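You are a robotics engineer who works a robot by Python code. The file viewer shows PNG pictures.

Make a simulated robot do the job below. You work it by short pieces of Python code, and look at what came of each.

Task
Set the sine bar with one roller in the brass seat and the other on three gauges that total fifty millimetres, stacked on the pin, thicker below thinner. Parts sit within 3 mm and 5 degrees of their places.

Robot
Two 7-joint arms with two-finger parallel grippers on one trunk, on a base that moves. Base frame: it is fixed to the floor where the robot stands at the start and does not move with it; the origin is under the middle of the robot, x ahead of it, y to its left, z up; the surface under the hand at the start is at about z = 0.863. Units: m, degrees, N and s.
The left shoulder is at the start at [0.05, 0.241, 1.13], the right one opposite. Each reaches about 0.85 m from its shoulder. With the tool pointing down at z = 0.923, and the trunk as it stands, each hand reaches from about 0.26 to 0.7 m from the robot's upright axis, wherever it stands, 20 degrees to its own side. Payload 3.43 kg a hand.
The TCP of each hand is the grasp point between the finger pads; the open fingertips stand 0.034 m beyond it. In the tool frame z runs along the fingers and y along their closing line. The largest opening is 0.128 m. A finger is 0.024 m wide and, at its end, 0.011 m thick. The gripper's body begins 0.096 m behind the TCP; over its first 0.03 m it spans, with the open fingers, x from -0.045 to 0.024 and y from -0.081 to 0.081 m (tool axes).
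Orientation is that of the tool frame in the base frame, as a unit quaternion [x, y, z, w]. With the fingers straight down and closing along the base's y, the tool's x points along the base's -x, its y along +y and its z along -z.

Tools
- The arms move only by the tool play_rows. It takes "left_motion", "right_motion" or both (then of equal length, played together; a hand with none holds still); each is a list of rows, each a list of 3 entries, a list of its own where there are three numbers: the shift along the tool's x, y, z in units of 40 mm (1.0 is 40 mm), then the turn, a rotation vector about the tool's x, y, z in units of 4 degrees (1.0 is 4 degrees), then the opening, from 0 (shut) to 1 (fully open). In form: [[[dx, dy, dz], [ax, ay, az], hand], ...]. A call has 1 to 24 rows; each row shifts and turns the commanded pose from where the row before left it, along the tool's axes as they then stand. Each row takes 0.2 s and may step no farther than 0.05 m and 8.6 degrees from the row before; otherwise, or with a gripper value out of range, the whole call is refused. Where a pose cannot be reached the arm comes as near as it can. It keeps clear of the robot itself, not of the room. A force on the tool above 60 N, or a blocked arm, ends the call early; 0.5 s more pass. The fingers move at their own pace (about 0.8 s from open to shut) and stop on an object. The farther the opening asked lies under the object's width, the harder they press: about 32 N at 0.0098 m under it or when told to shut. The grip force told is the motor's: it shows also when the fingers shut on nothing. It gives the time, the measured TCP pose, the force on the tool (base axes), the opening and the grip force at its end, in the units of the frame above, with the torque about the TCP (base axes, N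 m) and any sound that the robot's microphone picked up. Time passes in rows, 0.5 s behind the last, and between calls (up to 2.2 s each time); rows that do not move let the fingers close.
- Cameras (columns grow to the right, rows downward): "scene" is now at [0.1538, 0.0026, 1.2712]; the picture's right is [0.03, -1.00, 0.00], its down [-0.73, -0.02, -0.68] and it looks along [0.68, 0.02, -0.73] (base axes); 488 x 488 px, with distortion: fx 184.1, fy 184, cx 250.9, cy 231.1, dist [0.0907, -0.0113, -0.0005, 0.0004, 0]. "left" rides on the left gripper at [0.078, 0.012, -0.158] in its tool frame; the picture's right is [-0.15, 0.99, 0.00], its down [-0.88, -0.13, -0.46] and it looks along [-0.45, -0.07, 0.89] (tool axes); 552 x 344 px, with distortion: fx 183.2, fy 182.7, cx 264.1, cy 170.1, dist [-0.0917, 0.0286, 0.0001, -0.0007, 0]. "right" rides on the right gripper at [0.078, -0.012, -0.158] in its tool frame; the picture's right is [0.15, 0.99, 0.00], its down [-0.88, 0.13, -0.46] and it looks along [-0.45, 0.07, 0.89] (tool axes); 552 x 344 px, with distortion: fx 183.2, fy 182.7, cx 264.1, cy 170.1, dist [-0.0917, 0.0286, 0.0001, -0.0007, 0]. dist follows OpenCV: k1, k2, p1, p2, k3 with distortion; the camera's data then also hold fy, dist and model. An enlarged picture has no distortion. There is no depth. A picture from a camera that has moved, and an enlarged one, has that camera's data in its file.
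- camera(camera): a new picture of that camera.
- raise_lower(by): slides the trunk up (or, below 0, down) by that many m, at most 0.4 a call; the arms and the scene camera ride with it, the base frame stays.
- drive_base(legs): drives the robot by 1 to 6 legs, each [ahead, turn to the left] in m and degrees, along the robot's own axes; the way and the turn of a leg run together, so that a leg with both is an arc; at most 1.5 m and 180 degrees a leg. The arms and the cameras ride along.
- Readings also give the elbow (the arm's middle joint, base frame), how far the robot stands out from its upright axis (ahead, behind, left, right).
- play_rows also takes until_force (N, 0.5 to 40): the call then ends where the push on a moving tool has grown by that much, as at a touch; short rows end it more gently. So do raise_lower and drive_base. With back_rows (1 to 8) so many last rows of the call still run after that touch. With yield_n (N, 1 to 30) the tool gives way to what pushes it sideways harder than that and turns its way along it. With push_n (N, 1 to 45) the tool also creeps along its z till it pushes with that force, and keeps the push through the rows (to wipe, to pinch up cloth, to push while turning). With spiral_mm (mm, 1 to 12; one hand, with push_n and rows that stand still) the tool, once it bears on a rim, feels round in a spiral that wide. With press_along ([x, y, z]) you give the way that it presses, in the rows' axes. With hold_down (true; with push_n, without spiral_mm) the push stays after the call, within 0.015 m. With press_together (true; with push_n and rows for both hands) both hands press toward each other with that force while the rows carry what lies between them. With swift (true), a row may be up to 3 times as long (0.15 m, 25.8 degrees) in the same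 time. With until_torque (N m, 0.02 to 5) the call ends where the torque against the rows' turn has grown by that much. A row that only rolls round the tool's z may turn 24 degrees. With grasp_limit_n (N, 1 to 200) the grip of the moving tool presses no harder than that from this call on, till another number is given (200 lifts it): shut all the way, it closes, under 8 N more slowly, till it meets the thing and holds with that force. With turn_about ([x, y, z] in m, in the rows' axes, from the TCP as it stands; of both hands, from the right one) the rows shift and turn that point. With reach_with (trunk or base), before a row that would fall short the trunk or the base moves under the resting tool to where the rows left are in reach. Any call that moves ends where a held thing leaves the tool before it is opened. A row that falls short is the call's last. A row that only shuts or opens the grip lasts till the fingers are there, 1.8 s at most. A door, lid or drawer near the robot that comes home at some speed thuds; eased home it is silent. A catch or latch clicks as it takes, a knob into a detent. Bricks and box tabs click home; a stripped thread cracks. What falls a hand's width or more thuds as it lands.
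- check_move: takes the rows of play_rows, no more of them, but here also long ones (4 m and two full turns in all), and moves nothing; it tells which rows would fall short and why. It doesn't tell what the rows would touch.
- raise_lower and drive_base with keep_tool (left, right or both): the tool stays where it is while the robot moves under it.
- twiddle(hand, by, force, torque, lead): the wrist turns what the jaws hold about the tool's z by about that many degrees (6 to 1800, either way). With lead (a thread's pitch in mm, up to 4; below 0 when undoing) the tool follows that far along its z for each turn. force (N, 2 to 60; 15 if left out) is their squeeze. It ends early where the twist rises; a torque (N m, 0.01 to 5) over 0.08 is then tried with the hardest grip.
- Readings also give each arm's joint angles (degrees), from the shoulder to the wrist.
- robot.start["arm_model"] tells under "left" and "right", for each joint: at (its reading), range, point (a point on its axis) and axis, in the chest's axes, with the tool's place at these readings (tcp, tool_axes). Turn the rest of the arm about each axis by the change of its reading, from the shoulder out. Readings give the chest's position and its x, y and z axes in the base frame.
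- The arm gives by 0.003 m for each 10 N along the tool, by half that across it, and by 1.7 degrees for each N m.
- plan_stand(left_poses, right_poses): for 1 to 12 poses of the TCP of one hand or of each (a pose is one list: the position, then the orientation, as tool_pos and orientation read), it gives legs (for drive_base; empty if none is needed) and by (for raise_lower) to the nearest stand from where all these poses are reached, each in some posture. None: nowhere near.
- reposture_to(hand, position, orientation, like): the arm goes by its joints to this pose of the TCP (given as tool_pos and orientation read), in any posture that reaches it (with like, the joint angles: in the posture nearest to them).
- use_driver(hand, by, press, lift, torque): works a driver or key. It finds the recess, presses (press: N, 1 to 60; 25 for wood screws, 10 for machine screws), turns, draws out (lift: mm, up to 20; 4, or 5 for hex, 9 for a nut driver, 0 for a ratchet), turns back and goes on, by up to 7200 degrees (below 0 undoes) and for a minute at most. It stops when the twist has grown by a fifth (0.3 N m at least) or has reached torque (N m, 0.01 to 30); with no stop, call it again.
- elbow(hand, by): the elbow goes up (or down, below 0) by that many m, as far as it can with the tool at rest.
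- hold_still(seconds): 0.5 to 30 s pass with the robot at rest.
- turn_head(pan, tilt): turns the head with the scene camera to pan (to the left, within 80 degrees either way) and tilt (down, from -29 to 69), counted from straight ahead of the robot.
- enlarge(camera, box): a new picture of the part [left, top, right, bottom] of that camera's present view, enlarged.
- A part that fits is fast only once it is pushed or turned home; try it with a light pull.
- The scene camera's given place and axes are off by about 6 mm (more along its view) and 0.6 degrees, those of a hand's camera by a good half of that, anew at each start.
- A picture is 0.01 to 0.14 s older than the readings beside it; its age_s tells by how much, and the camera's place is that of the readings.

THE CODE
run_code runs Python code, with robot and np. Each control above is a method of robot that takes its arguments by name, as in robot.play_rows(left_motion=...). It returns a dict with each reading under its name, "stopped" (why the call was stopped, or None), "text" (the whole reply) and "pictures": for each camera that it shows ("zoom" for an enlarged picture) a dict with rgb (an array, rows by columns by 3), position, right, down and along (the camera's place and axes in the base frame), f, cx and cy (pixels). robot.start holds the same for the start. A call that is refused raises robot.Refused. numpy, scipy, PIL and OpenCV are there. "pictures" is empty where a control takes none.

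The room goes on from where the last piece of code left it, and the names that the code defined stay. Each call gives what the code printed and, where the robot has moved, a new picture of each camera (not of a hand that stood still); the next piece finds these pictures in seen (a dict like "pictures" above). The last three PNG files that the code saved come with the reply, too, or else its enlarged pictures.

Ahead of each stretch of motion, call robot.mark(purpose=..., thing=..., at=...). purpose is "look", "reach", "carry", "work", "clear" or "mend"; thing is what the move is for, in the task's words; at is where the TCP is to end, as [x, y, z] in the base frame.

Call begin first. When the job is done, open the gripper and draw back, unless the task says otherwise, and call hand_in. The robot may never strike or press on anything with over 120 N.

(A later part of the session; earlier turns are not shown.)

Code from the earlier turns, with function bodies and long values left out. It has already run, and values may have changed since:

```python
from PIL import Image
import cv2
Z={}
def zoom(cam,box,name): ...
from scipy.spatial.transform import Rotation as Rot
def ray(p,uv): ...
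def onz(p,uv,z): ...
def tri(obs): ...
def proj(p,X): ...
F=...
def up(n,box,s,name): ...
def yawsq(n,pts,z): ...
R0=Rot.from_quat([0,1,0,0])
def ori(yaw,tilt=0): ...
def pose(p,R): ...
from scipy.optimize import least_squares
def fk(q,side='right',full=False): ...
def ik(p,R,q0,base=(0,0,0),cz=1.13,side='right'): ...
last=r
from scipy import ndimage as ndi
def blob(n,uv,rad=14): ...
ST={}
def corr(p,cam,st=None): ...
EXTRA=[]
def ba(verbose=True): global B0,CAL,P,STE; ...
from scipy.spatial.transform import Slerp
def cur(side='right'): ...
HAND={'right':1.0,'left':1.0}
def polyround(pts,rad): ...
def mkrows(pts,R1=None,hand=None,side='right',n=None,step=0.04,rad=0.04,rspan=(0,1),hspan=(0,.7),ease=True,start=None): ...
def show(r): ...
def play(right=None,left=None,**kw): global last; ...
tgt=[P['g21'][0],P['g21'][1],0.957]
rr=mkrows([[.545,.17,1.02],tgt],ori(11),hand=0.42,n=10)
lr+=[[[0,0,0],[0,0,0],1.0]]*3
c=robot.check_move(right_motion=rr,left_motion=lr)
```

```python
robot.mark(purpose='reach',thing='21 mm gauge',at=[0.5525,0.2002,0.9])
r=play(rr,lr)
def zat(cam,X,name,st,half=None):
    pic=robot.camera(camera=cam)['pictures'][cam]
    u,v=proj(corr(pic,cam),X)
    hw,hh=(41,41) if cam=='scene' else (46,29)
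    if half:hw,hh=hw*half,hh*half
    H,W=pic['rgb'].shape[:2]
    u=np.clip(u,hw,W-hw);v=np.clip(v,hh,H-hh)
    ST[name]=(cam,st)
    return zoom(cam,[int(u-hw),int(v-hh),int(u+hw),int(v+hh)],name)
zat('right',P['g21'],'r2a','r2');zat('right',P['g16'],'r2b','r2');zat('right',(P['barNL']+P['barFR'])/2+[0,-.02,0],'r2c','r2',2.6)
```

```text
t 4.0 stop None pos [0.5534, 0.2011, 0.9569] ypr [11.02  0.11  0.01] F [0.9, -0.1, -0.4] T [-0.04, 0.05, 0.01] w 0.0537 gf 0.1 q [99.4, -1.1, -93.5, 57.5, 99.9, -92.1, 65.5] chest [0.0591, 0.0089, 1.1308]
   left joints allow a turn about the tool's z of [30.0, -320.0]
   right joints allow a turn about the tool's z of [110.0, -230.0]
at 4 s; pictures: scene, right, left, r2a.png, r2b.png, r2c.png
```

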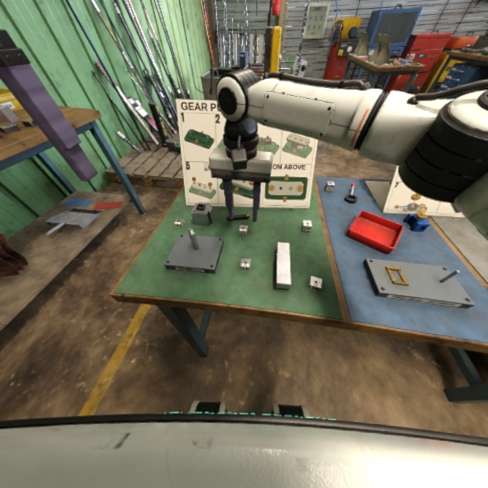

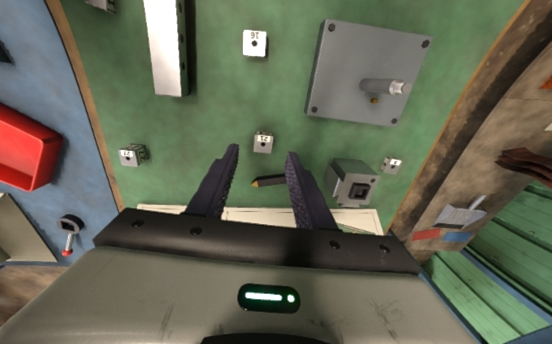

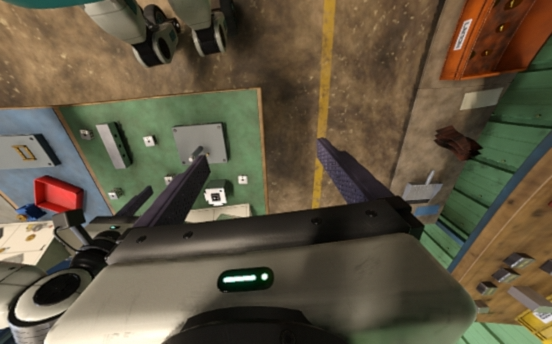

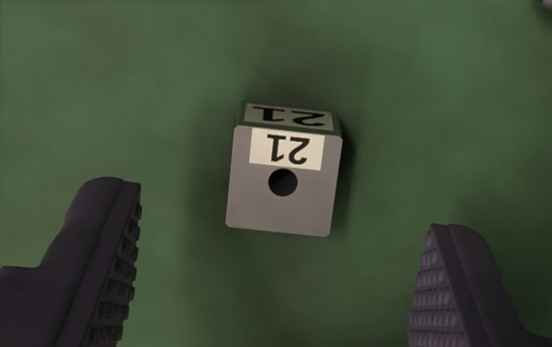

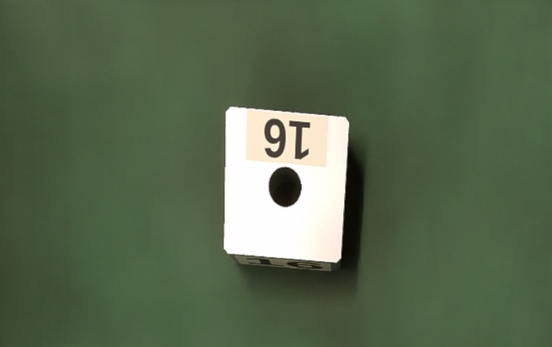

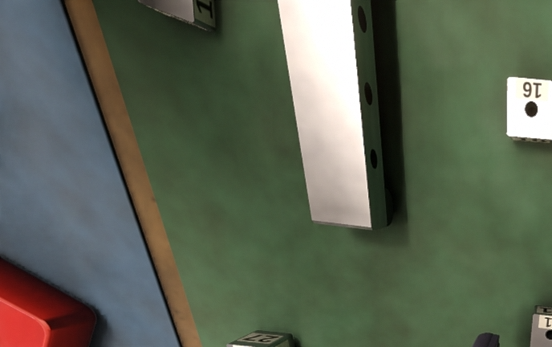

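```python
def circ(n,uv,rad):
    # ellipse fit to the hole's rim by radial gradient
    g=Z[n]['rgb'].astype(float).mean(2);c=np.array(uv,float)
    for it in range(2):
        pts=[]
        for a in np.linspace(0,2*np.pi,48,endpoint=False):
            rs=np.arange(rad*.55,rad*1.35,.25);d=np.array([np.cos(a),np.sin(a)])
            v=ndi.map_coordinates(g,[c[1]+rs*d[1],c[0]+rs*d[0]],order=3);gr=np.gradient(np.log(v+30))
            pts.append(c+d*rs[np.argmax(gr)])
        pts=np.array(pts,np.float32);e=cv2.fitEllipse(pts)
        Rm=Rot.from_euler('z',-e[2],degrees=True).as_matrix()[:2,:2]
        rr_=np.linalg.norm(((pts-e[0])@Rm.T)/(np.array(e[1])/2),axis=1);ok=np.abs(rr_-1)<max(.04,np.percentile(np.abs(rr_-1),70))
        e=cv2.fitEllipse(pts[ok]);c=np.array(e[0])
    return tuple(c),e[1]
def sqfit(n,c,yaw,size=.024,sides=(0,1,2,3),win=.0012):
    p=corr(Z[n],*ST[n]);im=Z[n]['rgb'].astype(float);out=[]
    for k in sides:
        a=np.radians(yaw+90*k);nn=np.array([np.cos(a),np.sin(a),0]);tt=np.array([-nn[1],nn[0],0]);ts=np.linspace(-.009,.009,19);ds=np.arange(size/2-win,size/2+win,.00004);D=[]
        for t in ts:
            uv=np.array([proj(p,c+nn*d+tt*t) for d in ds])
            v=np.array([ndi.map_coordinates(im[...,j],[uv[:,1],uv[:,0]],order=1) for j in range(3)])
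            D.append(ds[np.argmax(np.linalg.norm(ndi.gaussian_filter1d(v,3,axis=1,order=1),axis=0))])
        m,b=np.polyfit(ts,D,1);out.append((k,round(yaw-np.degrees(m),2),round(b*1000,2),round(np.std(D-m*ts-b)*1000,2)))
    return np.array(out)
c,d=circ('r2a',(283,182),15);print(c,d);F['g21'].append(('r2a',c))
c,d=circ('r2b',(285,187),18);print(c,d);F['g16'].append(('r2b',c))
F['barFL'].append(('r2c',(371.5,227)));F['barFR'].append(('r2c',(311,220.5)))
ba()
print(sqfit('r2a',P['g21'],11));print(sqfit('r2b',P['g16'],16));print(sqfit('r1g',P['g13'],.5))
p0,Rc=cur();pc=corr(Z['r2a'],*ST['r2a'])
for uv in [(140,184),(432,224)]:
    print(Rc.inv().apply(onz(pc,uv,p0[2]-.034)-p0))
zat('scene',p0+[0,0,-.05],'s2','s2')
```

```text
(np.float64(282.586181640625), np.float64(182.051513671875)) (26.789901733398438, 28.462493896484375)
(np.float64(284.5721740722656), np.float64(186.34483337402344)) (31.64594078063965, 38.99763870239258)
  res barNL h [-1.   1.9]
cost 35.18256812687307 203 B0 [-0.0005 -0.0012  0.0003]
scene [ 0.0036  0.0035  0.0008  0.0048  0.0062 -0.0035] [0.0016 0.0018 0.0021 0.0023 0.0017 0.0019]
right [-0.0006  0.0008  0.0023  0.002   0.0014  0.0004] [0.0015 0.0015 0.002  0.0021 0.0014 0.0021]
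left [ 0.0012  0.0003 -0.0043  0.0015  0.0015  0.0033] [0.0015 0.0016 0.0021 0.0028 0.0022 0.002 ]
g13 [ 0.4561 -0.0179  0.8734] [0.0017 0.0015 0.002 ]
g16 [0.4471 0.1532 0.8765] [0.0017 0.0015 0.002 ]
g21 [0.5537 0.2008 0.8814] [0.0017 0.0015 0.002 ]
pintop [ 0.5496 -0.2649  0.9241] [0.0019 0.0017 0.0021]
pinbase [ 0.5496 -0.2649  0.8799] [0.0019 0.0017 0.0022]
b1 [ 0.556  -0.134   0.8818] [0.0018 0.0015 0.0021]
b2 [ 0.5899 -0.2815  0.8819] [0.002  0.0017 0.0021]
b3 [ 0.4861 -0.1503  0.8819] [0.0018 0.0015 0.0021]
barNL [0.4112 0.0656 0.8938] [0.0017 0.0015 0.002 ]
barNR [0.4183 0.0362 0.8939] [0.0017 0.0015 0.002 ]
barFL [0.5255 0.0919 0.8938] [0.0017 0.0015 0.002 ]
barFR [0.5322 0.0623 0.894 ] [0.0017 0.0015 0.002 ]
b4 [ 0.5198 -0.2978  0.8819] [0.002  0.0017 0.0021]
[[ 0.   13.21 11.98  0.03]
 [ 1.   13.09 12.07  0.01]
 [ 2.   13.15 11.96  0.05]
 [ 3.   13.09 12.01  0.02]]
[[ 0.   15.36 12.11  0.02]
 [ 1.   15.53 12.08  0.03]
 [ 2.   15.43 12.06  0.03]
 [ 3.   15.49 12.09  0.04]]
[[ 0.    0.76 12.11  0.02]
 [ 1.    1.42 11.92  0.02]
 [ 2.    1.01 12.11  0.05]
 [ 3.    1.07 12.21  0.03]]
[ 0.0095 -0.0282  0.034 ]
[0.0097 0.0269 0.034 ]
at 4 s; pictures: s2.png
```

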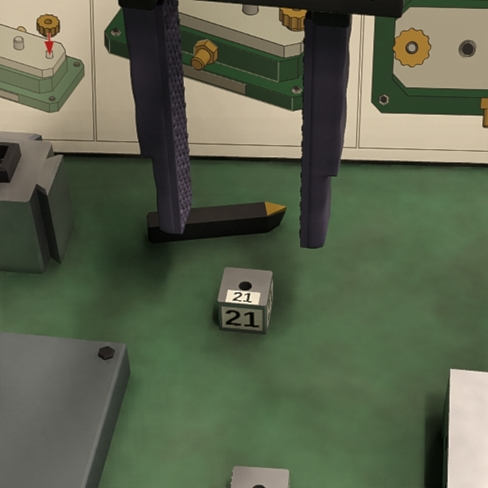

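```python
Z0=[0,0,0]
rr=mkrows([[.5536,.2012,.9000]],ori(13.1),n=4)
rr+=[[Z0,Z0,0.0]]
r=play(rr)
zat('right',P['g21'],'r3a','r3');zat('scene',P['g21'],'s3','s3')
```

```text
t 6.1 stop None pos [0.5532, 0.2016, 0.8991] ypr [12.97  0.01 -0.11] F [0.0, 0.7, -0.5] T [0.0, -0.02, 0.01] w 0.0236 gf 32.2 q [94.6, -0.8, -97.1, 59.0, 97.7, -86.4, 64.4] chest [0.0591, 0.0088, 1.131]
   right joints allow a turn about the tool's z of [110.0, -230.0]
at 6 s; pictures: scene, right, r3a.png, s3.png
```

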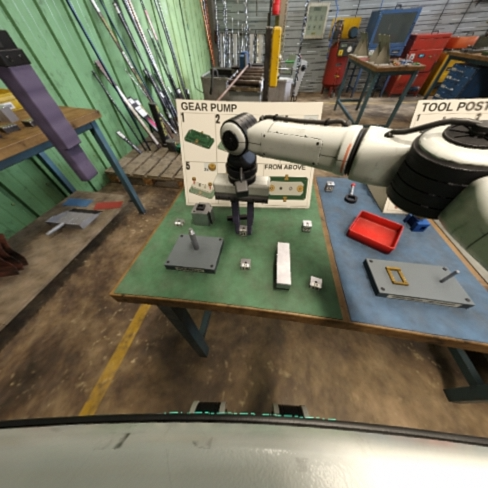

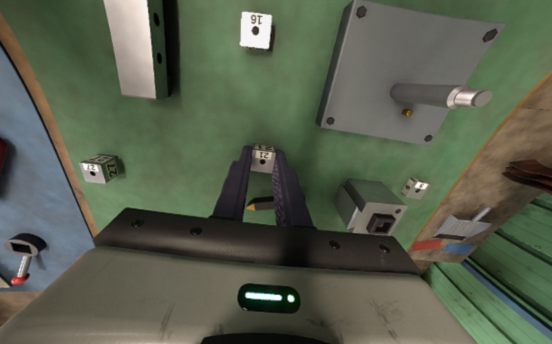

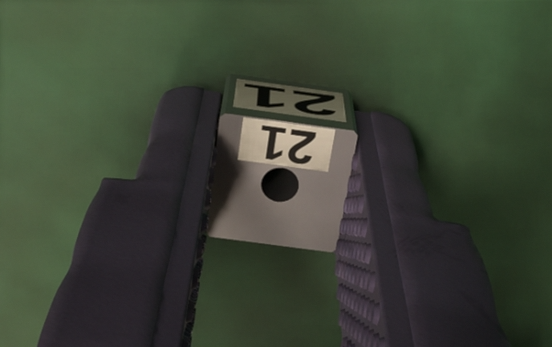

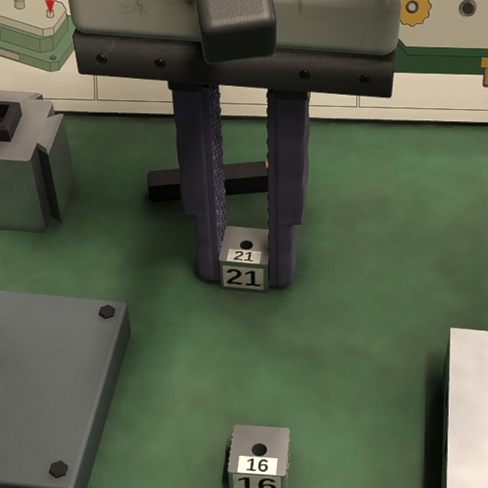

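```python
zat('right',P['g16'],'r3b','r3')
c,d=circ('r3b',proj(corr(Z['r3b'],'right'),P['g16']),23);print(c,d,proj(corr(Z['r3b'],'right'),P['g16']));F['g16'].append(('r3b',c))
c21,d=circ('r3a',(280,184),18);print(c21,d)
p0,Rc=cur();X=onz(corr(Z['r3a'],'right'),c21,P['g21'][2]);print(X,Rc.inv().apply(X-p0));print(sqfit('r3a',X,13,sides=(0,2)))
grasp21=Rc.inv().apply(X-p0)
robot.mark(purpose='carry',thing='21 mm gauge',at=[0.5496,-0.2649,0.918])
rr=mkrows([[p0[0],p0[1],1.0],[.5496,-.2645,1.003]],ori(13.0),rad=.06,step=.045)
print(len(rr))
r=play(rr)
zat('right',P['pintop'],'r4a','r4');zat('right',(P['b1']+P['b4'])/2,'r4b','r4',2.2);zat('scene',P['pintop']+[0,0,.005],'s4','s4')
```

```text
(np.float64(279.1955261230469), np.float64(186.3574676513672)) (42.88261032104492, 54.19355392456055) [280.4527 175.5504]
(np.float64(279.67742919921875), np.float64(184.44314575195312)) (33.11962890625, 36.34970474243164)
[0.5552 0.201  0.8814] [-0.0019 -0.001   0.0177]
[[ 0.   13.1  12.03  0.02]
 [ 2.   13.2  11.96  0.05]]
17
t 8.1 stop stopped in row 7 (right hand): the held thing left the tool; the commanded pose is now the measured one pos [0.5507, 0.0822, 1.0019] ypr [12.97 -0.11 -0.01] F [0.0, -0.3, 0.6] T [0.03, -0.01, 0.04] w 0.0 gf 23.1 q [105.2, 22.2, -92.2, 84.3, 103.6, -94.8, 67.5] chest [0.0592, 0.0088, 1.1309]
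   right joints allow a turn about the tool's z of [130.0, -240.0]
   stopped in row 7 (right hand) the held thing left the tool; the commanded pose is now the measured one
at 8 s; pictures: scene, right, r4a.png, r4b.png, s4.png
```

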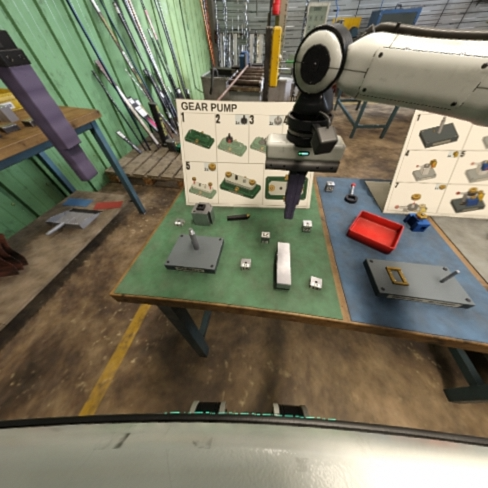

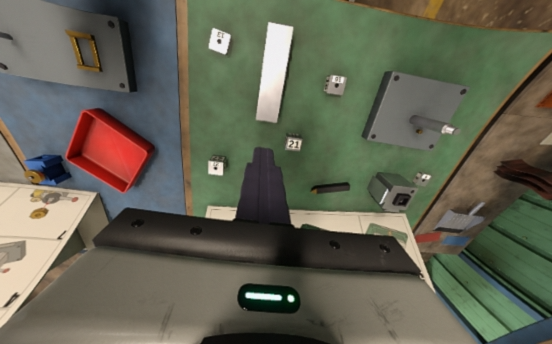

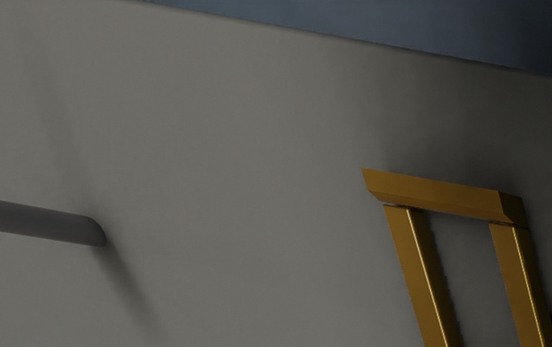

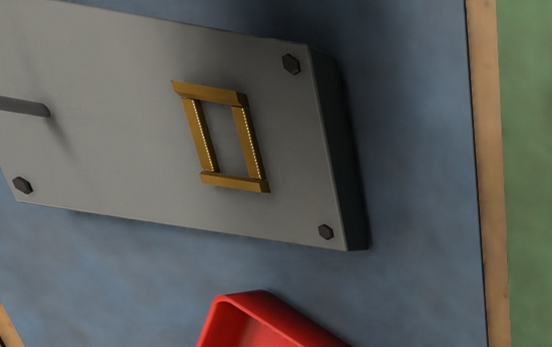

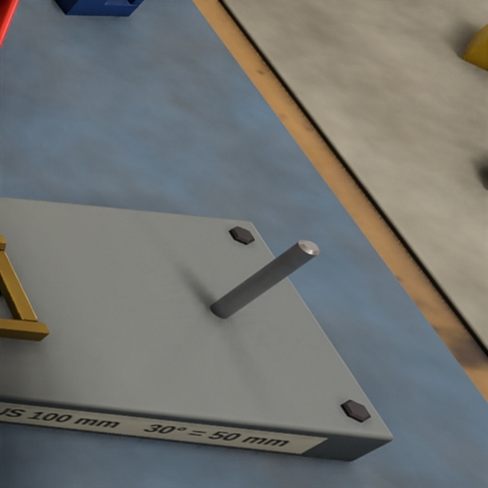

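```python
print(r['text']);print([x[2] for x in rr])
pic=robot.camera(camera='right')['pictures']['right']
G=onz(corr(pic,'right'),(294,144),.885);print(G)
zat('right',G,'r4c','r4');zat('scene',G,'s4c','s4');zat('left',G,'l4c','l4')
```

```text
time: 8.1
left_tool_pos: [0.3392, 0.4307, 1.1479]
left_orientation: [-0.157, 0.988, 0.0, -0.001]
left_wrist_force: [0.4, 0.5, -0.9]
left_wrist_torque: [0.01, 0.01, -0.01]
left_grip_width: 0.1279
left_grasp_force: 0.0
left_joint angles: [138.0, 55.8, -105.9, 96.3, -60.4, 111.1, -137.7]
left_elbow: [0.0815, 0.5293, 1.2688]
right_tool_pos: [0.5507, 0.0822, 1.0019]
right_orientation: [-0.113, 0.994, 0.0, 0.001]
right_wrist_force: [0.0, -0.3, 0.6]
right_wrist_torque: [0.03, -0.01, 0.04]
right_grip_width: 0.0
right_grasp_force: 23.1
right_joint angles: [105.2, 22.2, -92.2, 84.3, 103.6, -94.8, 67.5]
right_elbow: [0.4846, -0.21, 1.2083]
right joints allow a turn about the tool's z of: [130.0, -240.0]
trunk travel left (down, up): [-0.301, 0.1]
robot x, y, heading: [0.0574, 0.0079, 18.3]
stands out: [0.536, 0.28, 0.554, 0.401]
chest position: [0.0592, 0.0088, 1.1309]
chest axes: [[0.9505, 0.3107, 0.0], [-0.3107, 0.9505, 0.0001], [0.0, -0.0001, 1.0]]
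head pan, tilt: [1.7, 46.8]
stopped in row 7 (right hand): the held thing left the tool; the commanded pose is now the measured one
[0.0, 0.0, 0.0, 0.0, 0.0, 0.0, 0.0, 0.0, 0.0, 0.0, 0.0, 0.0, 0.0, 0.0, 0.0, 0.0, 0.0]
[0.5489 0.132  0.885 ]
at 8 s; pictures: r4c.png, s4c.png, l4c.png
```

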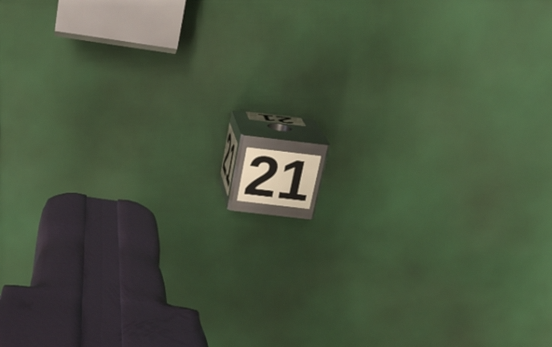

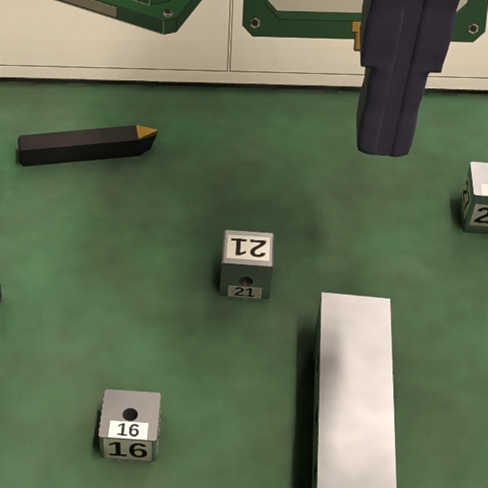

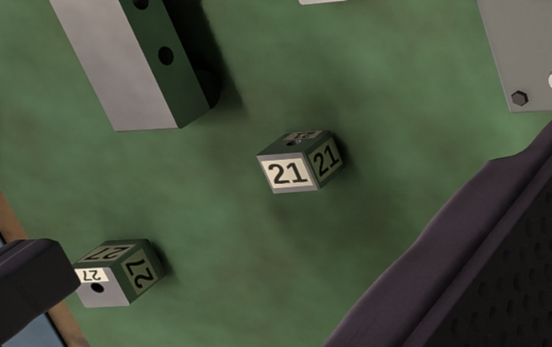

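```python
rc=robot.camera(camera='right');print(rc['text'][:1500])
zat('right',P['g16'],'r4d','r4');zat('right',P['g13'],'r4e','r4');zat('right',(P['barNL']+P['barFR'])/2,'r4f','r4',2)
for n,k in [('r4d','g16'),('r4e','g13')]:
    u=proj(corr(Z[n],'right'),P[k]);c,d=blob(n,u,25);c2,d2=circ(n,c,d/2);print(k,u,c,c2,d2)
# finger tip outline in the tool frame
p=corr(Z['g'],'right');s=robot.start;Rs=Rot.from_quat(s['right_orientation'])
for uv in [(138,30),(138,143),(70,235),(0,335),(0,163)]:
    o,d=ray(p,uv);o=Rs.inv().apply(o-s['right_tool_pos']);d=Rs.inv().apply(d);print(o+d*(-.064-o[1])/d[1])
base=(0.0592,0.0088,18.1);qn=np.array(last['right_joint angles'])
def tcp_for(c,R,depth=.029): return np.array(c)-R.apply([0,0,depth])
for t in (40,45,50):
    R=ori(13,-t);print('pick',t,R.apply([0,0,1]),*ik(tcp_for([.549,.132,.874],R),R,qn,base))
    for yaw in (13,103,-77,193):
        R=ori(yaw,90-t)
        for z in (.892,.96):
            q,e=ik(tcp_for([.5496,-.265,z],R),R,qn,base);print('    place',yaw,z,R.apply([0,0,1]),q.round(0),round(e,1),fk(q,full=True)[2][3])
    R=ori(13,90-t);print('   set down',*ik(tcp_for([.549,.132,.874],R),R,qn,base))
```

```text
taken
g16 [270.7663 183.9165] (np.float64(270.9777240471558), np.float64(186.33814524436306)) (np.float64(270.98980712890625), np.float64(186.39344787597656)) (23.656028747558594, 29.35732078552246)
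g13 [283.283 180.242] (np.float64(282.74010841363975), np.float64(185.34069217939214)) (np.float64(282.78472900390625), np.float64(185.3639678955078)) (25.769990921020508, 32.724632263183594)
[ 0.0108 -0.064   0.0281]
[-0.012  -0.064   0.0279]
[-0.0113 -0.064  -0.0102]
[-0.0116 -0.064  -0.038 ]
[ 0.0128 -0.064  -0.0343]
pick 40 [ 0.6263  0.1446 -0.766 ] [  96.9055   15.9906 -106.7249  114.4315   51.0139  -85.4479  109.9096] 0.000497770757798277
    place 13 0.892 [-0.7464 -0.1723 -0.6428] [ 104.   35. -145.   50.  136. -115.    4.] 0.0 [ 0.3057 -0.4114  0.0464]
    place 13 0.96 [-0.7464 -0.1723 -0.6428] [ 116.   39. -147.   61.  136. -115.   10.] 24.4 [ 0.2795 -0.4276  0.0953]
    place 103 0.892 [ 0.1723 -0.7464 -0.6428] [ 115.   41. -135.  116.   81. -105.  -17.] 0.0 [ 0.2758 -0.4341  0.091 ]
    place 103 0.96 [ 0.1723 -0.7464 -0.6428] [ 128.   40. -137.  118.   89. -107.  -22.] 0.0 [ 0.2513 -0.4313  0.1409]
    place -77 0.892 [-0.1723  0.7464 -0.6428] [ 76.  89. -88.  80. 142. -85.  78.] 0.0 [ 0.0758 -0.5507 -0.0059]
    place -77 0.96 [-0.1723  0.7464 -0.6428] [ 88.  90. -88.  82. 140. -93.  88.] 0.0 [ 0.0692 -0.5512 -0.    ]
    place 193 0.892 [ 0.7464  0.1723 -0.6428] [  7. 128. -53. 144. 159.  31. 134.] 13.3 [ 0.0411 -0.4955  0.1782]
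    place 193 0.96 [ 0.7464  0.1723 -0.6428] [ 13. 145. -49. 144. 154.  15. 152.] 21.8 [ 0.0091 -0.4316  0.242 ]
   set down [  90.0238  -10.8937 -142.2757   15.4182  164.     -115.       29.9155] 66.08038735398318
pick 45 [ 0.689   0.1591 -0.7071] [  96.6568   14.504  -109.4775  116.6218   45.1078  -87.8403  114.6961] 0.002935129614198924
    place 13 0.892 [-0.689  -0.1591 -0.7071] [ 103.   43. -130.   58.  125. -114.   12.] 0.0 [ 0.2821 -0.4433  0.0422]
    place 13 0.96 [-0.689  -0.1591 -0.7071] [ 118.   39. -147.   61.  136. -115.    9.] 5.1 [ 0.2753 -0.4293  0.1018]
    place 103 0.892 [ 0.1591 -0.689  -0.7071] [ 116.   46. -132.  117.   81. -105.  -20.] 0.0 [ 0.2586 -0.4543  0.087 ]
    place 103 0.96 [ 0.1591 -0.689  -0.7071] [ 129.   45. -135.  118.   89. -107.  -25.] 0.0 [ 0.2358 -0.4507  0.1344]
    place -77 0.892 [-0.1591  0.689  -0.7071] [ 81.  90. -90.  84. 136. -84.  83.] 0.0 [ 0.0714 -0.551  -0.0035]
    place -77 0.96 [-0.1591  0.689  -0.7071] [ 91.  90. -87.  85. 135. -92.  92.] 0.0 [ 0.068  -0.5513  0.001 ]
    place 193 0.892 [ 0.689   0.1591 -0.7071] [ -4. 138. -44. 144. 159.  28. 145.] 7.8 [ 0.0781 -0.4608  0.2179]
    place 193 0.96 [ 0.689   0.1591 -0.7071] [ 12. 147. -45. 144. 164.  11. 146.] 13.7 [ 0.0134 -0.4219  0.25  ]
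   set down [  89.8437  -12.7632 -144.6509   11.9234  164.     -115.       28.6854] 50.64274238702498
pick 50 [ 0.7464  0.1723 -0.6428] [  95.8075   12.8278 -112.1173  118.1952   39.1341  -91.0065  118.858 ] 0.0032468867667111664
    place 13 0.892 [-0.6263 -0.1446 -0.766 ] [ 106.   48. -127.   65.  122. -111.   16.] 0.0 [ 0.2639 -0.4611  0.0489]
    place 13 0.96 [-0.6263 -0.1446 -0.766 ] [ 118.   45. -138.   65.  129. -115.   14.] 0.0 [ 0.2576 -0.4515  0.0958]
    place 103 0.892 [ 0.1446 -0.6263 -0.766 ] [ 116.   51. -129.  118.   81. -104.  -23.] 0.0 [ 0.2406 -0.4729  0.0805]
    place 103 0.96 [ 0.1446 -0.6263 -0.766 ] [ 130.   50. -132.  118.   89. -106.  -29.] 0.0 [ 0.2203 -0.4685  0.1257]
    place -77 0.892 [-0.1446  0.6263 -0.766 ] [ 83.  90. -90.  88. 131. -83.  88.] 0.0 [ 0.0687 -0.5512 -0.0021]
    place -77 0.96 [-0.1446  0.6263 -0.766 ] [ 92.  90. -86.  88. 130. -93.  96.] 0.0 [ 0.0685 -0.5512  0.002 ]
    place 193 0.892 [ 0.6263  0.1446 -0.766 ] [ -7. 144. -40. 144. 163.  23. 149.] 0.0 [ 0.0942 -0.434   0.2395]
    place 193 0.96 [ 0.6263  0.1446 -0.766 ] [ 10. 147. -45. 142. 164.   8. 146.] 23.4 [ 0.0191 -0.4217  0.2509]
   set down [  89.3296  -14.6566 -147.        8.0664  163.9316 -115.       27.6164] 35.478680713576466
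at 8 s; pictures: r4d.png, r4e.png, r4f.png
```

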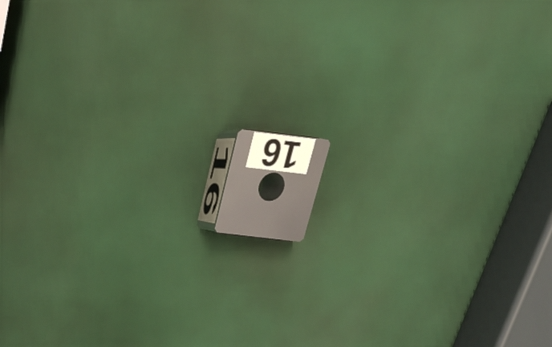

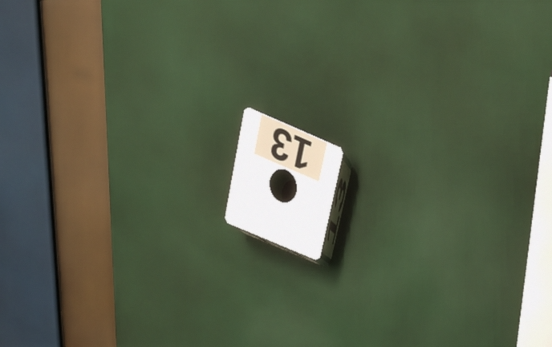

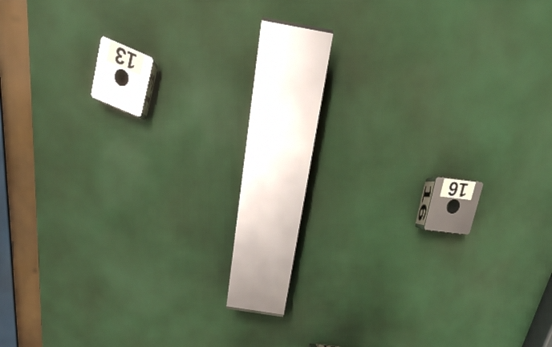

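```python
F['g16'].append(('r4d',(271.0,186.4)));F['g13'].append(('r4e',(282.8,185.4)))
c,d=blob('s2',(245,286));print(c);F['g21'].append(('s2',c))
c,d=blob('s3',(259,450));print(c);F['g16'].append(('s3',c))
c,d=blob('s4c',(130,414));print(c);F['g16'].append(('s4c',c))
c,d=blob('s3',(246,244));print(c);F['g21b']=[('s3',c),('r3a',c21)]
F['barNL']+=[('r4f',(333,33))];F['barNR']+=[('r4f',(261.5,21))];F['barFL']+=[('r4f',(283.5,314.5)),('s4c',(321,293))];F['barFR']+=[('r4f',(226.5,306)),('s4c',(390,298))]
F['b2']+=[('s4',(242,234)),('r4b',(20,185))];F['b4']+=[('s4',(357,409.5))];F['pintop']+=[('s4',(309,247))]
F['b1']+=[('r4b',(324.5,232))];F['b3']+=[('r4b',(289.5,63))]
ba()
for s in STE:print(s,STE[s])
TP={'g':(robot.start['right_tool_pos'],robot.start['right_orientation'],.128),'r2a':([0.5534, 0.2011, 0.9569],(Rot.from_euler('ZYX',[11.02,.11,.01],degrees=True)*R0).as_quat(),.0537),'r4c':(last['right_tool_pos'],last['right_orientation'],0),'r3a':([0.5532, 0.2016, 0.8991],(Rot.from_euler('ZYX',[12.97,.01,-.11],degrees=True)*R0).as_quat(),.0236)}
for n in TP:
    p=Z[n];Rs=Rot.from_quat(TP[n][1]);print(n,Rs.inv().apply(p['position']-TP[n][0]),Rs.inv().apply(p['along']),Rs.inv().apply(p['right']),p['f'])
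A=np.zeros((3,3));b=np.zeros(3)
for n,uv in [('g',(138,30)),('r2a',(140,184))]:
    p=corr(Z[n],'right');Rs=Rot.from_quat(TP[n][1]);o,d=ray(p,uv);o=Rs.inv().apply(o-TP[n][0])+[0,TP[n][2]/2,0];d=Rs.inv().apply(d);M=np.eye(3)-np.outer(d,d);A+=M;b+=M@o
print(np.linalg.solve(A,b))
up('r3a',(150,50,430,280),3,'u1');up('s3',(185,200,315,310),6,'u2')
```

```text
(np.float64(244.82747632920612), np.float64(285.5993262927895))
(np.float64(258.9125642123288), np.float64(449.3636558219178))
(np.float64(129.7765378043571), np.float64(414.0977680478428))
(np.float64(245.97871179039302), np.float64(244.6140829694323))
  res pinbase r1p [-1.5  0.2]
  res barNL h [-0.9  1.9]
cost 46.202627855581724 273 B0 [-0.0006 -0.0014  0.    ]
scene [ 0.0036  0.0035  0.0009  0.0054  0.0071 -0.0042] [0.0016 0.0017 0.0021 0.0021 0.0015 0.0018]
right [-0.0002  0.0004  0.0021 -0.0007 -0.0004  0.    ] [0.0014 0.0015 0.002  0.0018 0.0011 0.0019]
left [ 0.0012  0.0005 -0.0043  0.0007  0.0018  0.0029] [0.0015 0.0016 0.0021 0.0028 0.0022 0.0019]
g13 [ 0.4571 -0.0179  0.8733] [0.0017 0.0015 0.0019]
g16 [0.4479 0.1534 0.8763] [0.0016 0.0014 0.0019]
g21 [0.5545 0.2011 0.8813] [0.0016 0.0014 0.0019]
pintop [ 0.5506 -0.265   0.9242] [0.0018 0.0016 0.002 ]
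pinbase [ 0.5506 -0.265   0.8801] [0.0018 0.0016 0.0021]
b1 [ 0.5572 -0.1341  0.8818] [0.0017 0.0015 0.002 ]
b2 [ 0.5913 -0.2819  0.8817] [0.0019 0.0016 0.002 ]
b3 [ 0.4871 -0.1503  0.8818] [0.0017 0.0015 0.002 ]
barNL [0.412  0.0657 0.8938] [0.0017 0.0014 0.0019]
barNR [0.4191 0.0363 0.8938] [0.0017 0.0015 0.0019]
barFL [0.5263 0.092  0.8937] [0.0016 0.0014 0.002 ]
barFR [0.533  0.0625 0.8941] [0.0016 0.0014 0.002 ]
b4 [ 0.521  -0.298   0.8819] [0.0019 0.0016 0.002 ]
g21b [0.5554 0.2011 0.8802] [0.0017 0.0015 0.0022]
l0 [-0.0001  0.0001 -0.0001 -0.0002 -0.0002  0.0001]
l1 [ 0.0001 -0.0001  0.      0.0002  0.0003 -0.    ]
r0 [ 0.0001 -0.0002  0.0001  0.0005  0.0005 -0.0001]
r1 [-0.0001  0.0005 -0.0002 -0.0008  0.0002 -0.0011]
r2 [-0.0001  0.0003  0.0003 -0.0005 -0.0001  0.0002]
r3 [ 0.     -0.0003 -0.0003  0.0004  0.      0.    ]
r4 [-0.     -0.0002  0.      0.0003 -0.0006  0.001 ]
s0 [ 0.     -0.0001  0.0001  0.0005 -0.0002  0.0002]
s1 [-0.0001 -0.      0.     -0.     -0.0004 -0.0002]
s2 [ 0.0001  0.      0.     -0.0001  0.0003  0.    ]
s3 [ 0.0001  0.0001 -0.     -0.0003  0.0003 -0.0001]
s4 [-0.0001  0.     -0.0001 -0.0001  0.0001  0.    ]
g [ 0.079  -0.0114 -0.1577] [-0.4513  0.0653  0.89  ] [ 0.1426  0.9897 -0.0002] 1036.5
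r2a [ 0.0803 -0.0103 -0.1579] [-0.4517  0.0659  0.8896] [0.1478 0.9891 0.0018] 1076.7
r4c [ 0.0781 -0.0118 -0.1572] [-0.4521  0.0694  0.8893] [ 0.1469  0.9892 -0.0025] 1065.6
r3a [ 0.0781 -0.011  -0.1593] [-0.448   0.0665  0.8916] [ 0.1454  0.9894 -0.0008] 1081.5
[ 0.0098 -0.001   0.0316]
at 8 s; pictures: u1.png, u2.png
```

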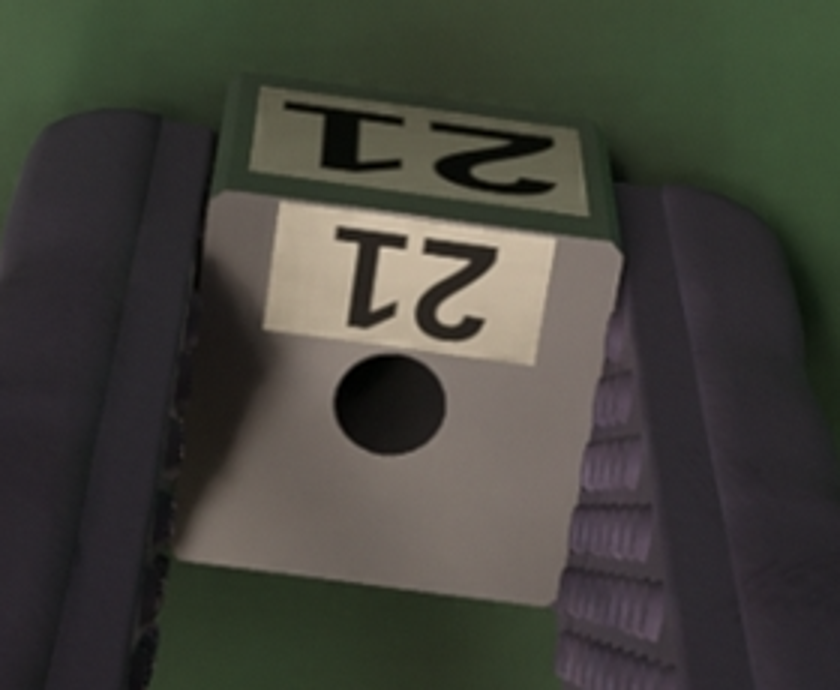

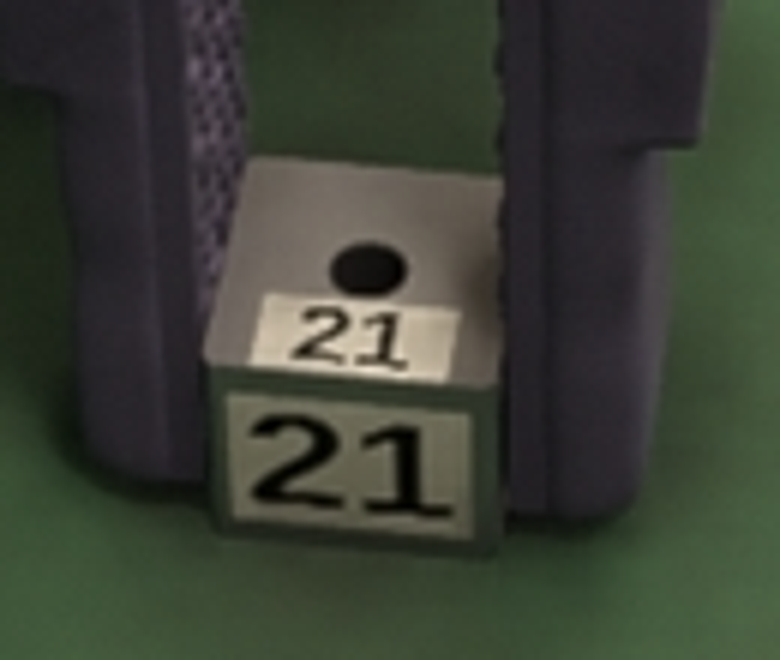

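```python
from PIL import ImageDraw
def sheet(items,name,s=8,h=22,cols=4):
    W=2*h*s;rows=(len(items)+cols-1)//cols;out=Image.new('RGB',(W*cols,W*rows))
    for i,(n,uv) in enumerate(items):
        u,v=int(round(uv[0])),int(round(uv[1]));im=Image.fromarray(Z[n]['rgb']).crop((u-h,v-h,u+h,v+h)).resize((W,W),Image.BICUBIC)
        a=np.array(im).astype(float);a=(a/max(a.max(),1))**.7*255;im=Image.fromarray(a.astype(np.uint8))
        d=ImageDraw.Draw(im);x=(uv[0]-u+h+.5)*s;y=(uv[1]-v+h+.5)*s
        d.ellipse((x-2,y-2,x+2,y+2),fill='red');d.text((3,3),f'{n} {np.round(uv,1)}',fill='yellow');out.paste(im,(i%cols*W,i//cols*W))
    out.save(name+'.png')
sheet([('g',(138,30)),('g',(138,143)),('j',(57,172)),('j',(26,273)),('r2a',(140,184)),('r2a',(136,275)),('r2a',(432,224)),('r2a',(409,317)),('r4c',(102,198)),('r3a',(204,89)),('r3a',(371,112)),('r2a',(124,181))],'u1')
```

```text
at 8 s; pictures: u1.png
```

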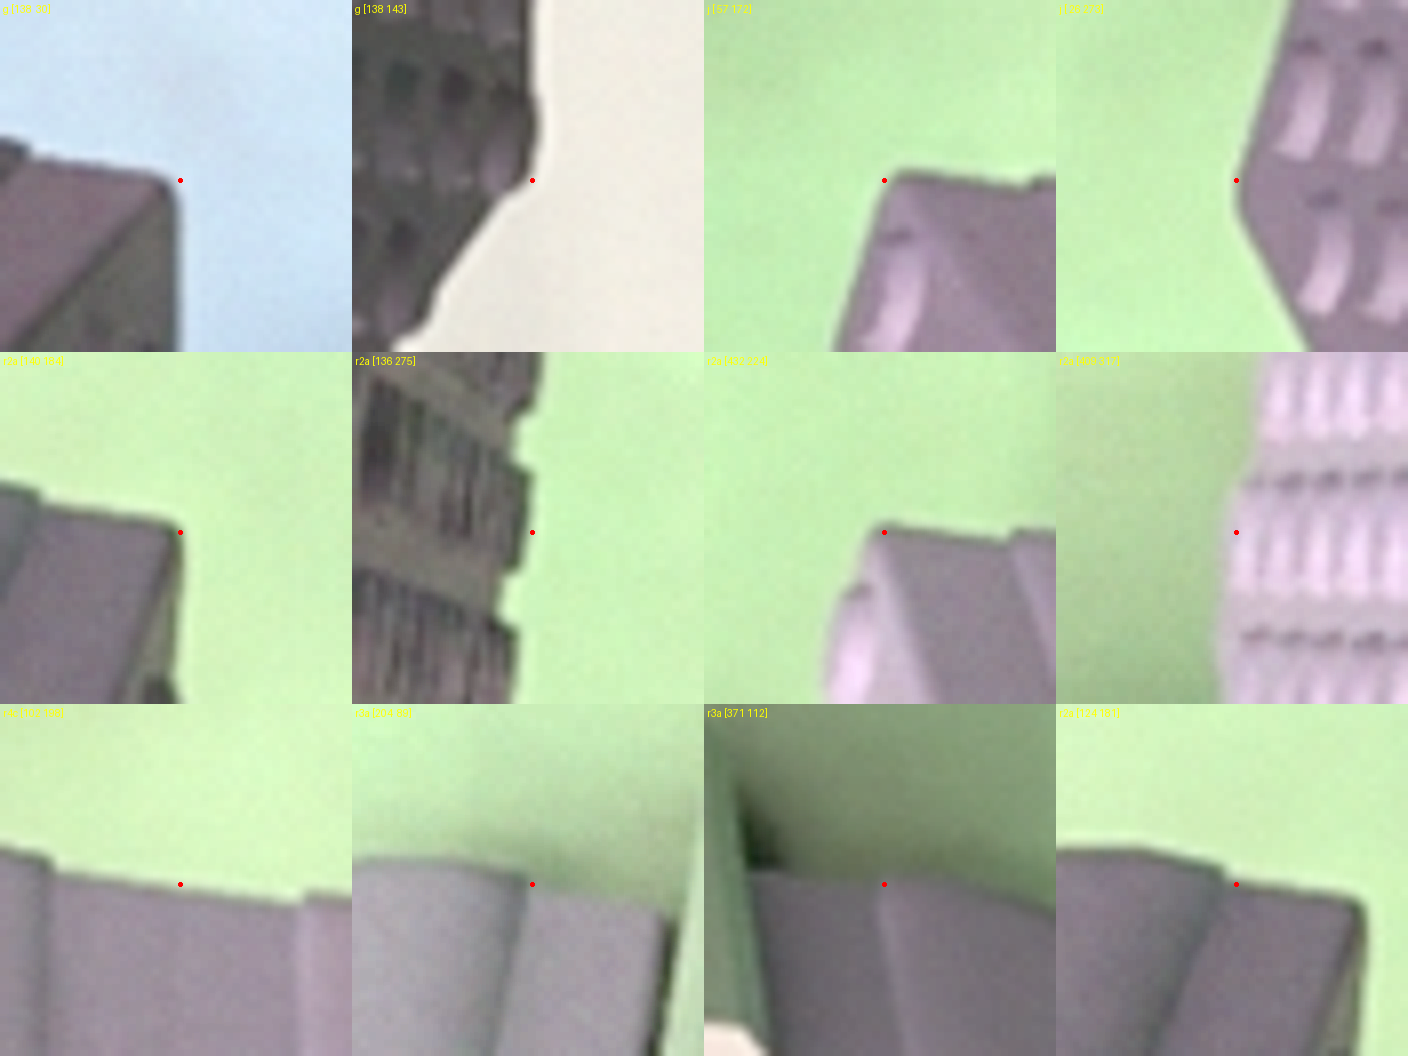

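```python
al=np.array([-.4515,.0667,.8897]);al/=np.linalg.norm(al);ri=np.array([.0667,.4515,0]);ri/=np.linalg.norm(ri);dn=np.cross(al,ri);MP=np.array([.0781,-.01154,-.1579])
def toolcam(n):
    p=dict(Z[n]);p.update(position=MP,right=ri,down=dn,along=al);return corr(p,'right')
FO=[('g',(137.6,29.3),1,-1,.128,0),('g',(137.3,142),-1,-1,.128,0),('j',(57.6,170.3),1,1,.128,0),('j',(25.3,276),-1,1,.128,0),('r2a',(140.3,183),1,-1,.0537,0),('r2a',(431,222.7),1,1,.0537,0),
('g',(119.3,27.2),1,-1,.128,1),('j',(75.5,172.8),1,1,.128,1),('r2a',(122.5,180.3),1,-1,.0537,1),('r2a',(447.8,225.2),1,1,.0537,1)]
def fing(pr=False):
    X=np.array([onz(toolcam(n),uv,.0338)[:2] for n,uv,*_ in FO])
    sx=np.array([o[2] for o in FO]);sy=np.array([o[3] for o in FO]);w=np.array([o[4] for o in FO]);k=np.array([o[5] for o in FO])
    hw=(X[:,0]*sx).mean();dy=X[:,1]*sy-w/2;c=np.where(k==0,dy[k==0].mean(),dy[k==1].mean())
    if pr:print(X,hw,dy)
    return np.r_[(X[:,0]*sx-hw)/.0002,(dy-c)/.00012]
fing(True)
EXTRA[:]=[fing]
import inspect
SDS=np.array([.0005]*3+[.0012]*3)
def ba(verbose=True):
    global CAL,STE,P
    cams=['scene','right','left'];sts=sorted({ST[n][1] for v in F.values() for n,_ in v});names=list(F)
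    x0=np.r_[np.zeros(18+6*len(sts)+3),np.concatenate([tri(F[k])[0] for k in names])]
    def un(x):
        global CAL,STE,P,B0
        CAL={c:x[6*i:6*i+6] for i,c in enumerate(cams)}
        STE={s:x[18+6*i:24+6*i] for i,s in enumerate(sts)}
        o=18+6*len(sts);B0=x[o:o+3];P={k:x[o+3+3*i:o+6+3*i] for i,k in enumerate(names)}
    def f(x,pr=False):
        un(x);res=[];C={}
        Rb=Rot.from_rotvec([0,0,B0[2]]).as_matrix()
        for k in names:
            for n,uv in F[k]:
                if n not in C:C[n]=corr(Z[n],*ST[n])
                X=P[k]
                if ST[n][1][1:]=='0':X=Rb@X+[B0[0],B0[1],0]
                e=proj(C[n],X)-uv
                if pr and np.abs(e).max()>1.5:print('  res',k,n,e.round(1))
                res+=list(e/(0.4 if k[0]=='g' else 1.5 if k=='pinbase' else 0.8))
        for c in cams:
            s=1 if c=='scene' else .55
            res+=list(CAL[c]/(s*np.array([.004,.004,.006,.007,.007,.007])))
        for s in sts:res+=list(STE[s]/SDS)
        res+=list(B0/[.001,.001,.002])
        res+=[(P['g21'][2]-P['g13'][2]-.008)/.0002,(P['g16'][2]-P['g13'][2]-.003)/.0002,(P['g13'][2]-.876)/.004]
        res+=[(P[b][2]-P['b1'][2])/.0003 for b in ['b2','b3','b4']]+list((P['pintop']-P['pinbase'])[:2]/.0002)
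        for g in EXTRA:res+=list(g())
        return np.array(res)
    s=least_squares(f,x0,x_scale=0.001);f(s.x,verbose)
    cov=np.linalg.inv(s.jac.T@s.jac);sd=np.sqrt(np.diag(cov));o=21+6*len(sts)
    if verbose:
        print('cost',s.cost,len(s.fun),'B0',B0)
        for i,c in enumerate(cams):print(c,CAL[c],sd[6*i:6*i+6])
        for i,k in enumerate(names):print(k,P[k],sd[o+3*i:o+3*i+3])
ba();fing(True)
ZT=P['g13'][2]-.013
cs=[tri(o) for o in [[('r4c',(241,135)),('s4c',(273,267)),('l4c',(257,155))],[('r4c',(328,145)),('s4c',(221,264)),('l4c',(303,153))],[('r4c',(313,219)),('s4c',(224,231)),('l4c',(318,190))],[('r4c',(227,210)),('s4c',(274,233)),('l4c',(273,194))]]]
for c in cs:print(c)
print(ZT,yawsq('r4c',[(241,135),(328,145),(313,219),(227,210)],ZT+.024))
print('grasp',onz(toolcam('r3a'),c21,.8995-P['g21'][2]))
```

```text
[[ 0.0075 -0.0657]
 [-0.0162 -0.0658]
 [ 0.0076  0.0622]
 [-0.0156  0.0623]
 [ 0.0074 -0.0291]
 [ 0.0076  0.0257]
 [ 0.0074 -0.0692]
 [ 0.0076  0.0657]
 [ 0.0075 -0.0324]
 [ 0.0076  0.029 ]] 0.009187212864649364 [ 0.0017  0.0018 -0.0018 -0.0017  0.0022 -0.0011  0.0052  0.0017  0.0055  0.0021]
  res barNL h [-0.9  1.9]
cost 45.5266562994936 293 B0 [-0.0002  0.0001 -0.0003]
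scene [ 0.0015  0.0048 -0.0043  0.0041  0.0069 -0.0026] [0.0008 0.0012 0.0008 0.0022 0.0016 0.0013]
right [ 0.0018 -0.0024 -0.0022  0.0012  0.0007  0.0022] [0.0003 0.0004 0.0004 0.0019 0.0014 0.001 ]
left [ 0.0023 -0.0015 -0.0084  0.0034  0.0014  0.0044] [0.0011 0.0013 0.001  0.0026 0.0022 0.0016]
g13 [ 0.4513 -0.0174  0.8758] [0.0004 0.0004 0.0008]
g16 [0.4425 0.1539 0.8789] [0.0004 0.0003 0.0008]
g21 [0.5491 0.2014 0.8838] [0.0005 0.0004 0.0009]
pintop [ 0.5446 -0.2646  0.9264] [0.0007 0.0009 0.001 ]
pinbase [ 0.5445 -0.2645  0.8823] [0.0007 0.0009 0.0012]
b1 [ 0.5512 -0.1337  0.8841] [0.0006 0.0006 0.0009]
b2 [ 0.585  -0.2813  0.884 ] [0.0007 0.0009 0.0009]
b3 [ 0.4812 -0.1499  0.8842] [0.0005 0.0006 0.0009]
barNL [0.4064 0.0661 0.8963] [0.0004 0.0003 0.0009]
barNR [0.4135 0.0368 0.8963] [0.0004 0.0004 0.0008]
barFL [0.5208 0.0924 0.8961] [0.0004 0.0003 0.0009]
barFR [0.5275 0.0629 0.8965] [0.0004 0.0003 0.0009]
b4 [ 0.5149 -0.2975  0.8842] [0.0007 0.001  0.001 ]
g21b [0.5499 0.2015 0.8826] [0.001  0.0006 0.0016]
[[ 0.0119 -0.0648]
 [-0.012  -0.0649]
 [ 0.0118  0.0647]
 [-0.0117  0.0648]
 [ 0.0118 -0.0277]
 [ 0.0118  0.0278]
 [ 0.0118 -0.0683]
 [ 0.0118  0.0683]
 [ 0.0118 -0.031 ]
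 [ 0.0118  0.0311]] 0.011823057115170434 [0.0008 0.0009 0.0007 0.0008 0.0009 0.0009 0.0043 0.0043 0.0042 0.0042]
(array([0.5406, 0.1209, 0.8859]), array([2.8619, 3.9685, 1.6495]))
(array([0.5345, 0.1436, 0.8864]), array([3.1223, 4.6649, 2.3961]))
(array([0.5543, 0.1487, 0.8872]), array([2.8736, 4.4446, 2.1898]))
(array([0.5609, 0.1261, 0.8868]), array([2.9579, 4.1307, 1.8077]))
0.8628137130801622 (array([0.5481, 0.1318, 0.8868]), array([14.6885, 15.7534, 15.0596, 14.4655]), array([0.0233, 0.021 , 0.0238, 0.0211]))
grasp [ 0.0028 -0.      0.0157]
at 8 s; pictures: none, as the robot has not moved
```

```python
pc=toolcam('r4c')
for uv in [(0,285),(30,288),(44,205),(155,215),(167,305),(198,309),(207,346)]:
    o,d=ray(pc,uv);print(uv,o+d*(.012-o[0])/d[0])
GC=np.array([.5481,.1318,.8748]);yg=15.0
ug=np.array([np.cos(np.radians(yg)),np.sin(np.radians(yg)),0]);vg=np.array([-ug[1],ug[0],0])
def longrows(poses,h=0.2):
    pp,Rp=cur();rows=[]
    for p,R in poses:
        p=np.array(p);rows.append([(Rp.inv().apply(p-pp)/.04).tolist(),(np.degrees((Rp.inv()*R).as_rotvec())/4).tolist(),h]);pp,Rp=p,R
    return rows
pin=P['pintop']
for t in (45,48):
  for yaw in (13,-77):
    Rg=ori(yg,-t);pg=tcp_for(GC,Rg,.031);Rp=ori(yaw,90-t)
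    ps=[(pg+[0,0,.04],Rg),(pg,Rg),(pg+[0,0,.06],Rg),(tcp_for(pin+[0,0,.03],Rp,.031),Rp),(tcp_for(pin+[0,0,.011],Rp,.031),Rp),(tcp_for(pin+[0,0,-.035],Rp,.031),Rp)]
    print(t,yaw,robot.check_move(right_motion=longrows(ps))['text'])
print('tool post board',onz(corr(Z['c'],'scene'),(170,140),.863),onz(corr(Z['c'],'scene'),(480,107),.863))
print('blue',onz(corr(Z['c'],'scene'),(232,184),.863),'tray',onz(corr(Z['c'],'scene'),(175,268),.863),'nut',onz(corr(Z['c'],'scene'),(438,228),.863))
```

```text
(0, 285) [ 0.012  -0.0156 -0.011 ]
(30, 288) [ 0.012  -0.0111 -0.0107]
(44, 205) [ 0.012  -0.0106  0.0256]
(155, 215) [0.012  0.0101 0.0283]
(167, 305) [ 0.012   0.0102 -0.0103]
(198, 309) [ 0.012   0.0151 -0.0103]
(207, 346) [ 0.012   0.0154 -0.0224]
45 13 every row is in reach
45 -77 every row is in reach
48 13 every row is in reach
48 -77 every row is in reach
tool post board [ 0.7937 -0.2163  0.863 ] [ 0.8677 -0.5492  0.863 ]
blue [ 0.7233 -0.2591  0.863 ] tray [ 0.6071 -0.1852  0.863 ] nut [ 0.6662 -0.4199  0.863 ]
at 8 s; pictures: scene
```

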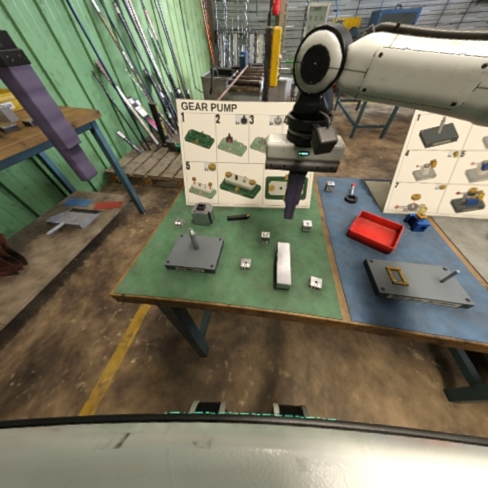

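```python
TG=45.0
Rg=ori(yg,-TG)
tipc=np.array([GC[0],GC[1],ZT+.003+.012*np.sin(np.radians(TG))])+ug*.004+vg*.001
pg=tipc-Rg.apply([0,0,.034]);print(pg)
robot.mark(purpose='mend',thing='21 mm gauge',at=pg.tolist())
rr=mkrows([pg+[0,0,.028]],Rg,hand=0.25,rspan=(0,.95));print(len(rr))
r=play(rr)
zat('right',GC,'r5a','r5');zat('scene',GC+[0,0,.02],'s5','s5');zat('left',GC+[-.08,0,.05],'l5','l5',1.8)
```

```text
[0.5285 0.1276 0.8983]
8
t 10.1 stop None pos [0.529, 0.1277, 0.9263] ypr [ 14.68 -45.06   0.01] F [0.3, 0.5, -0.5] T [-0.02, 0.02, 0.0] w 0.0307 gf 0.1 q [102.7, 15.6, -109.1, 118.6, 50.0, -85.5, 113.1] chest [0.0591, 0.0088, 1.1312]
   right joints allow a turn about the tool's z of [140.0, -230.0]
at 10 s; pictures: scene, right, r5a.png, s5.png, l5.png
```

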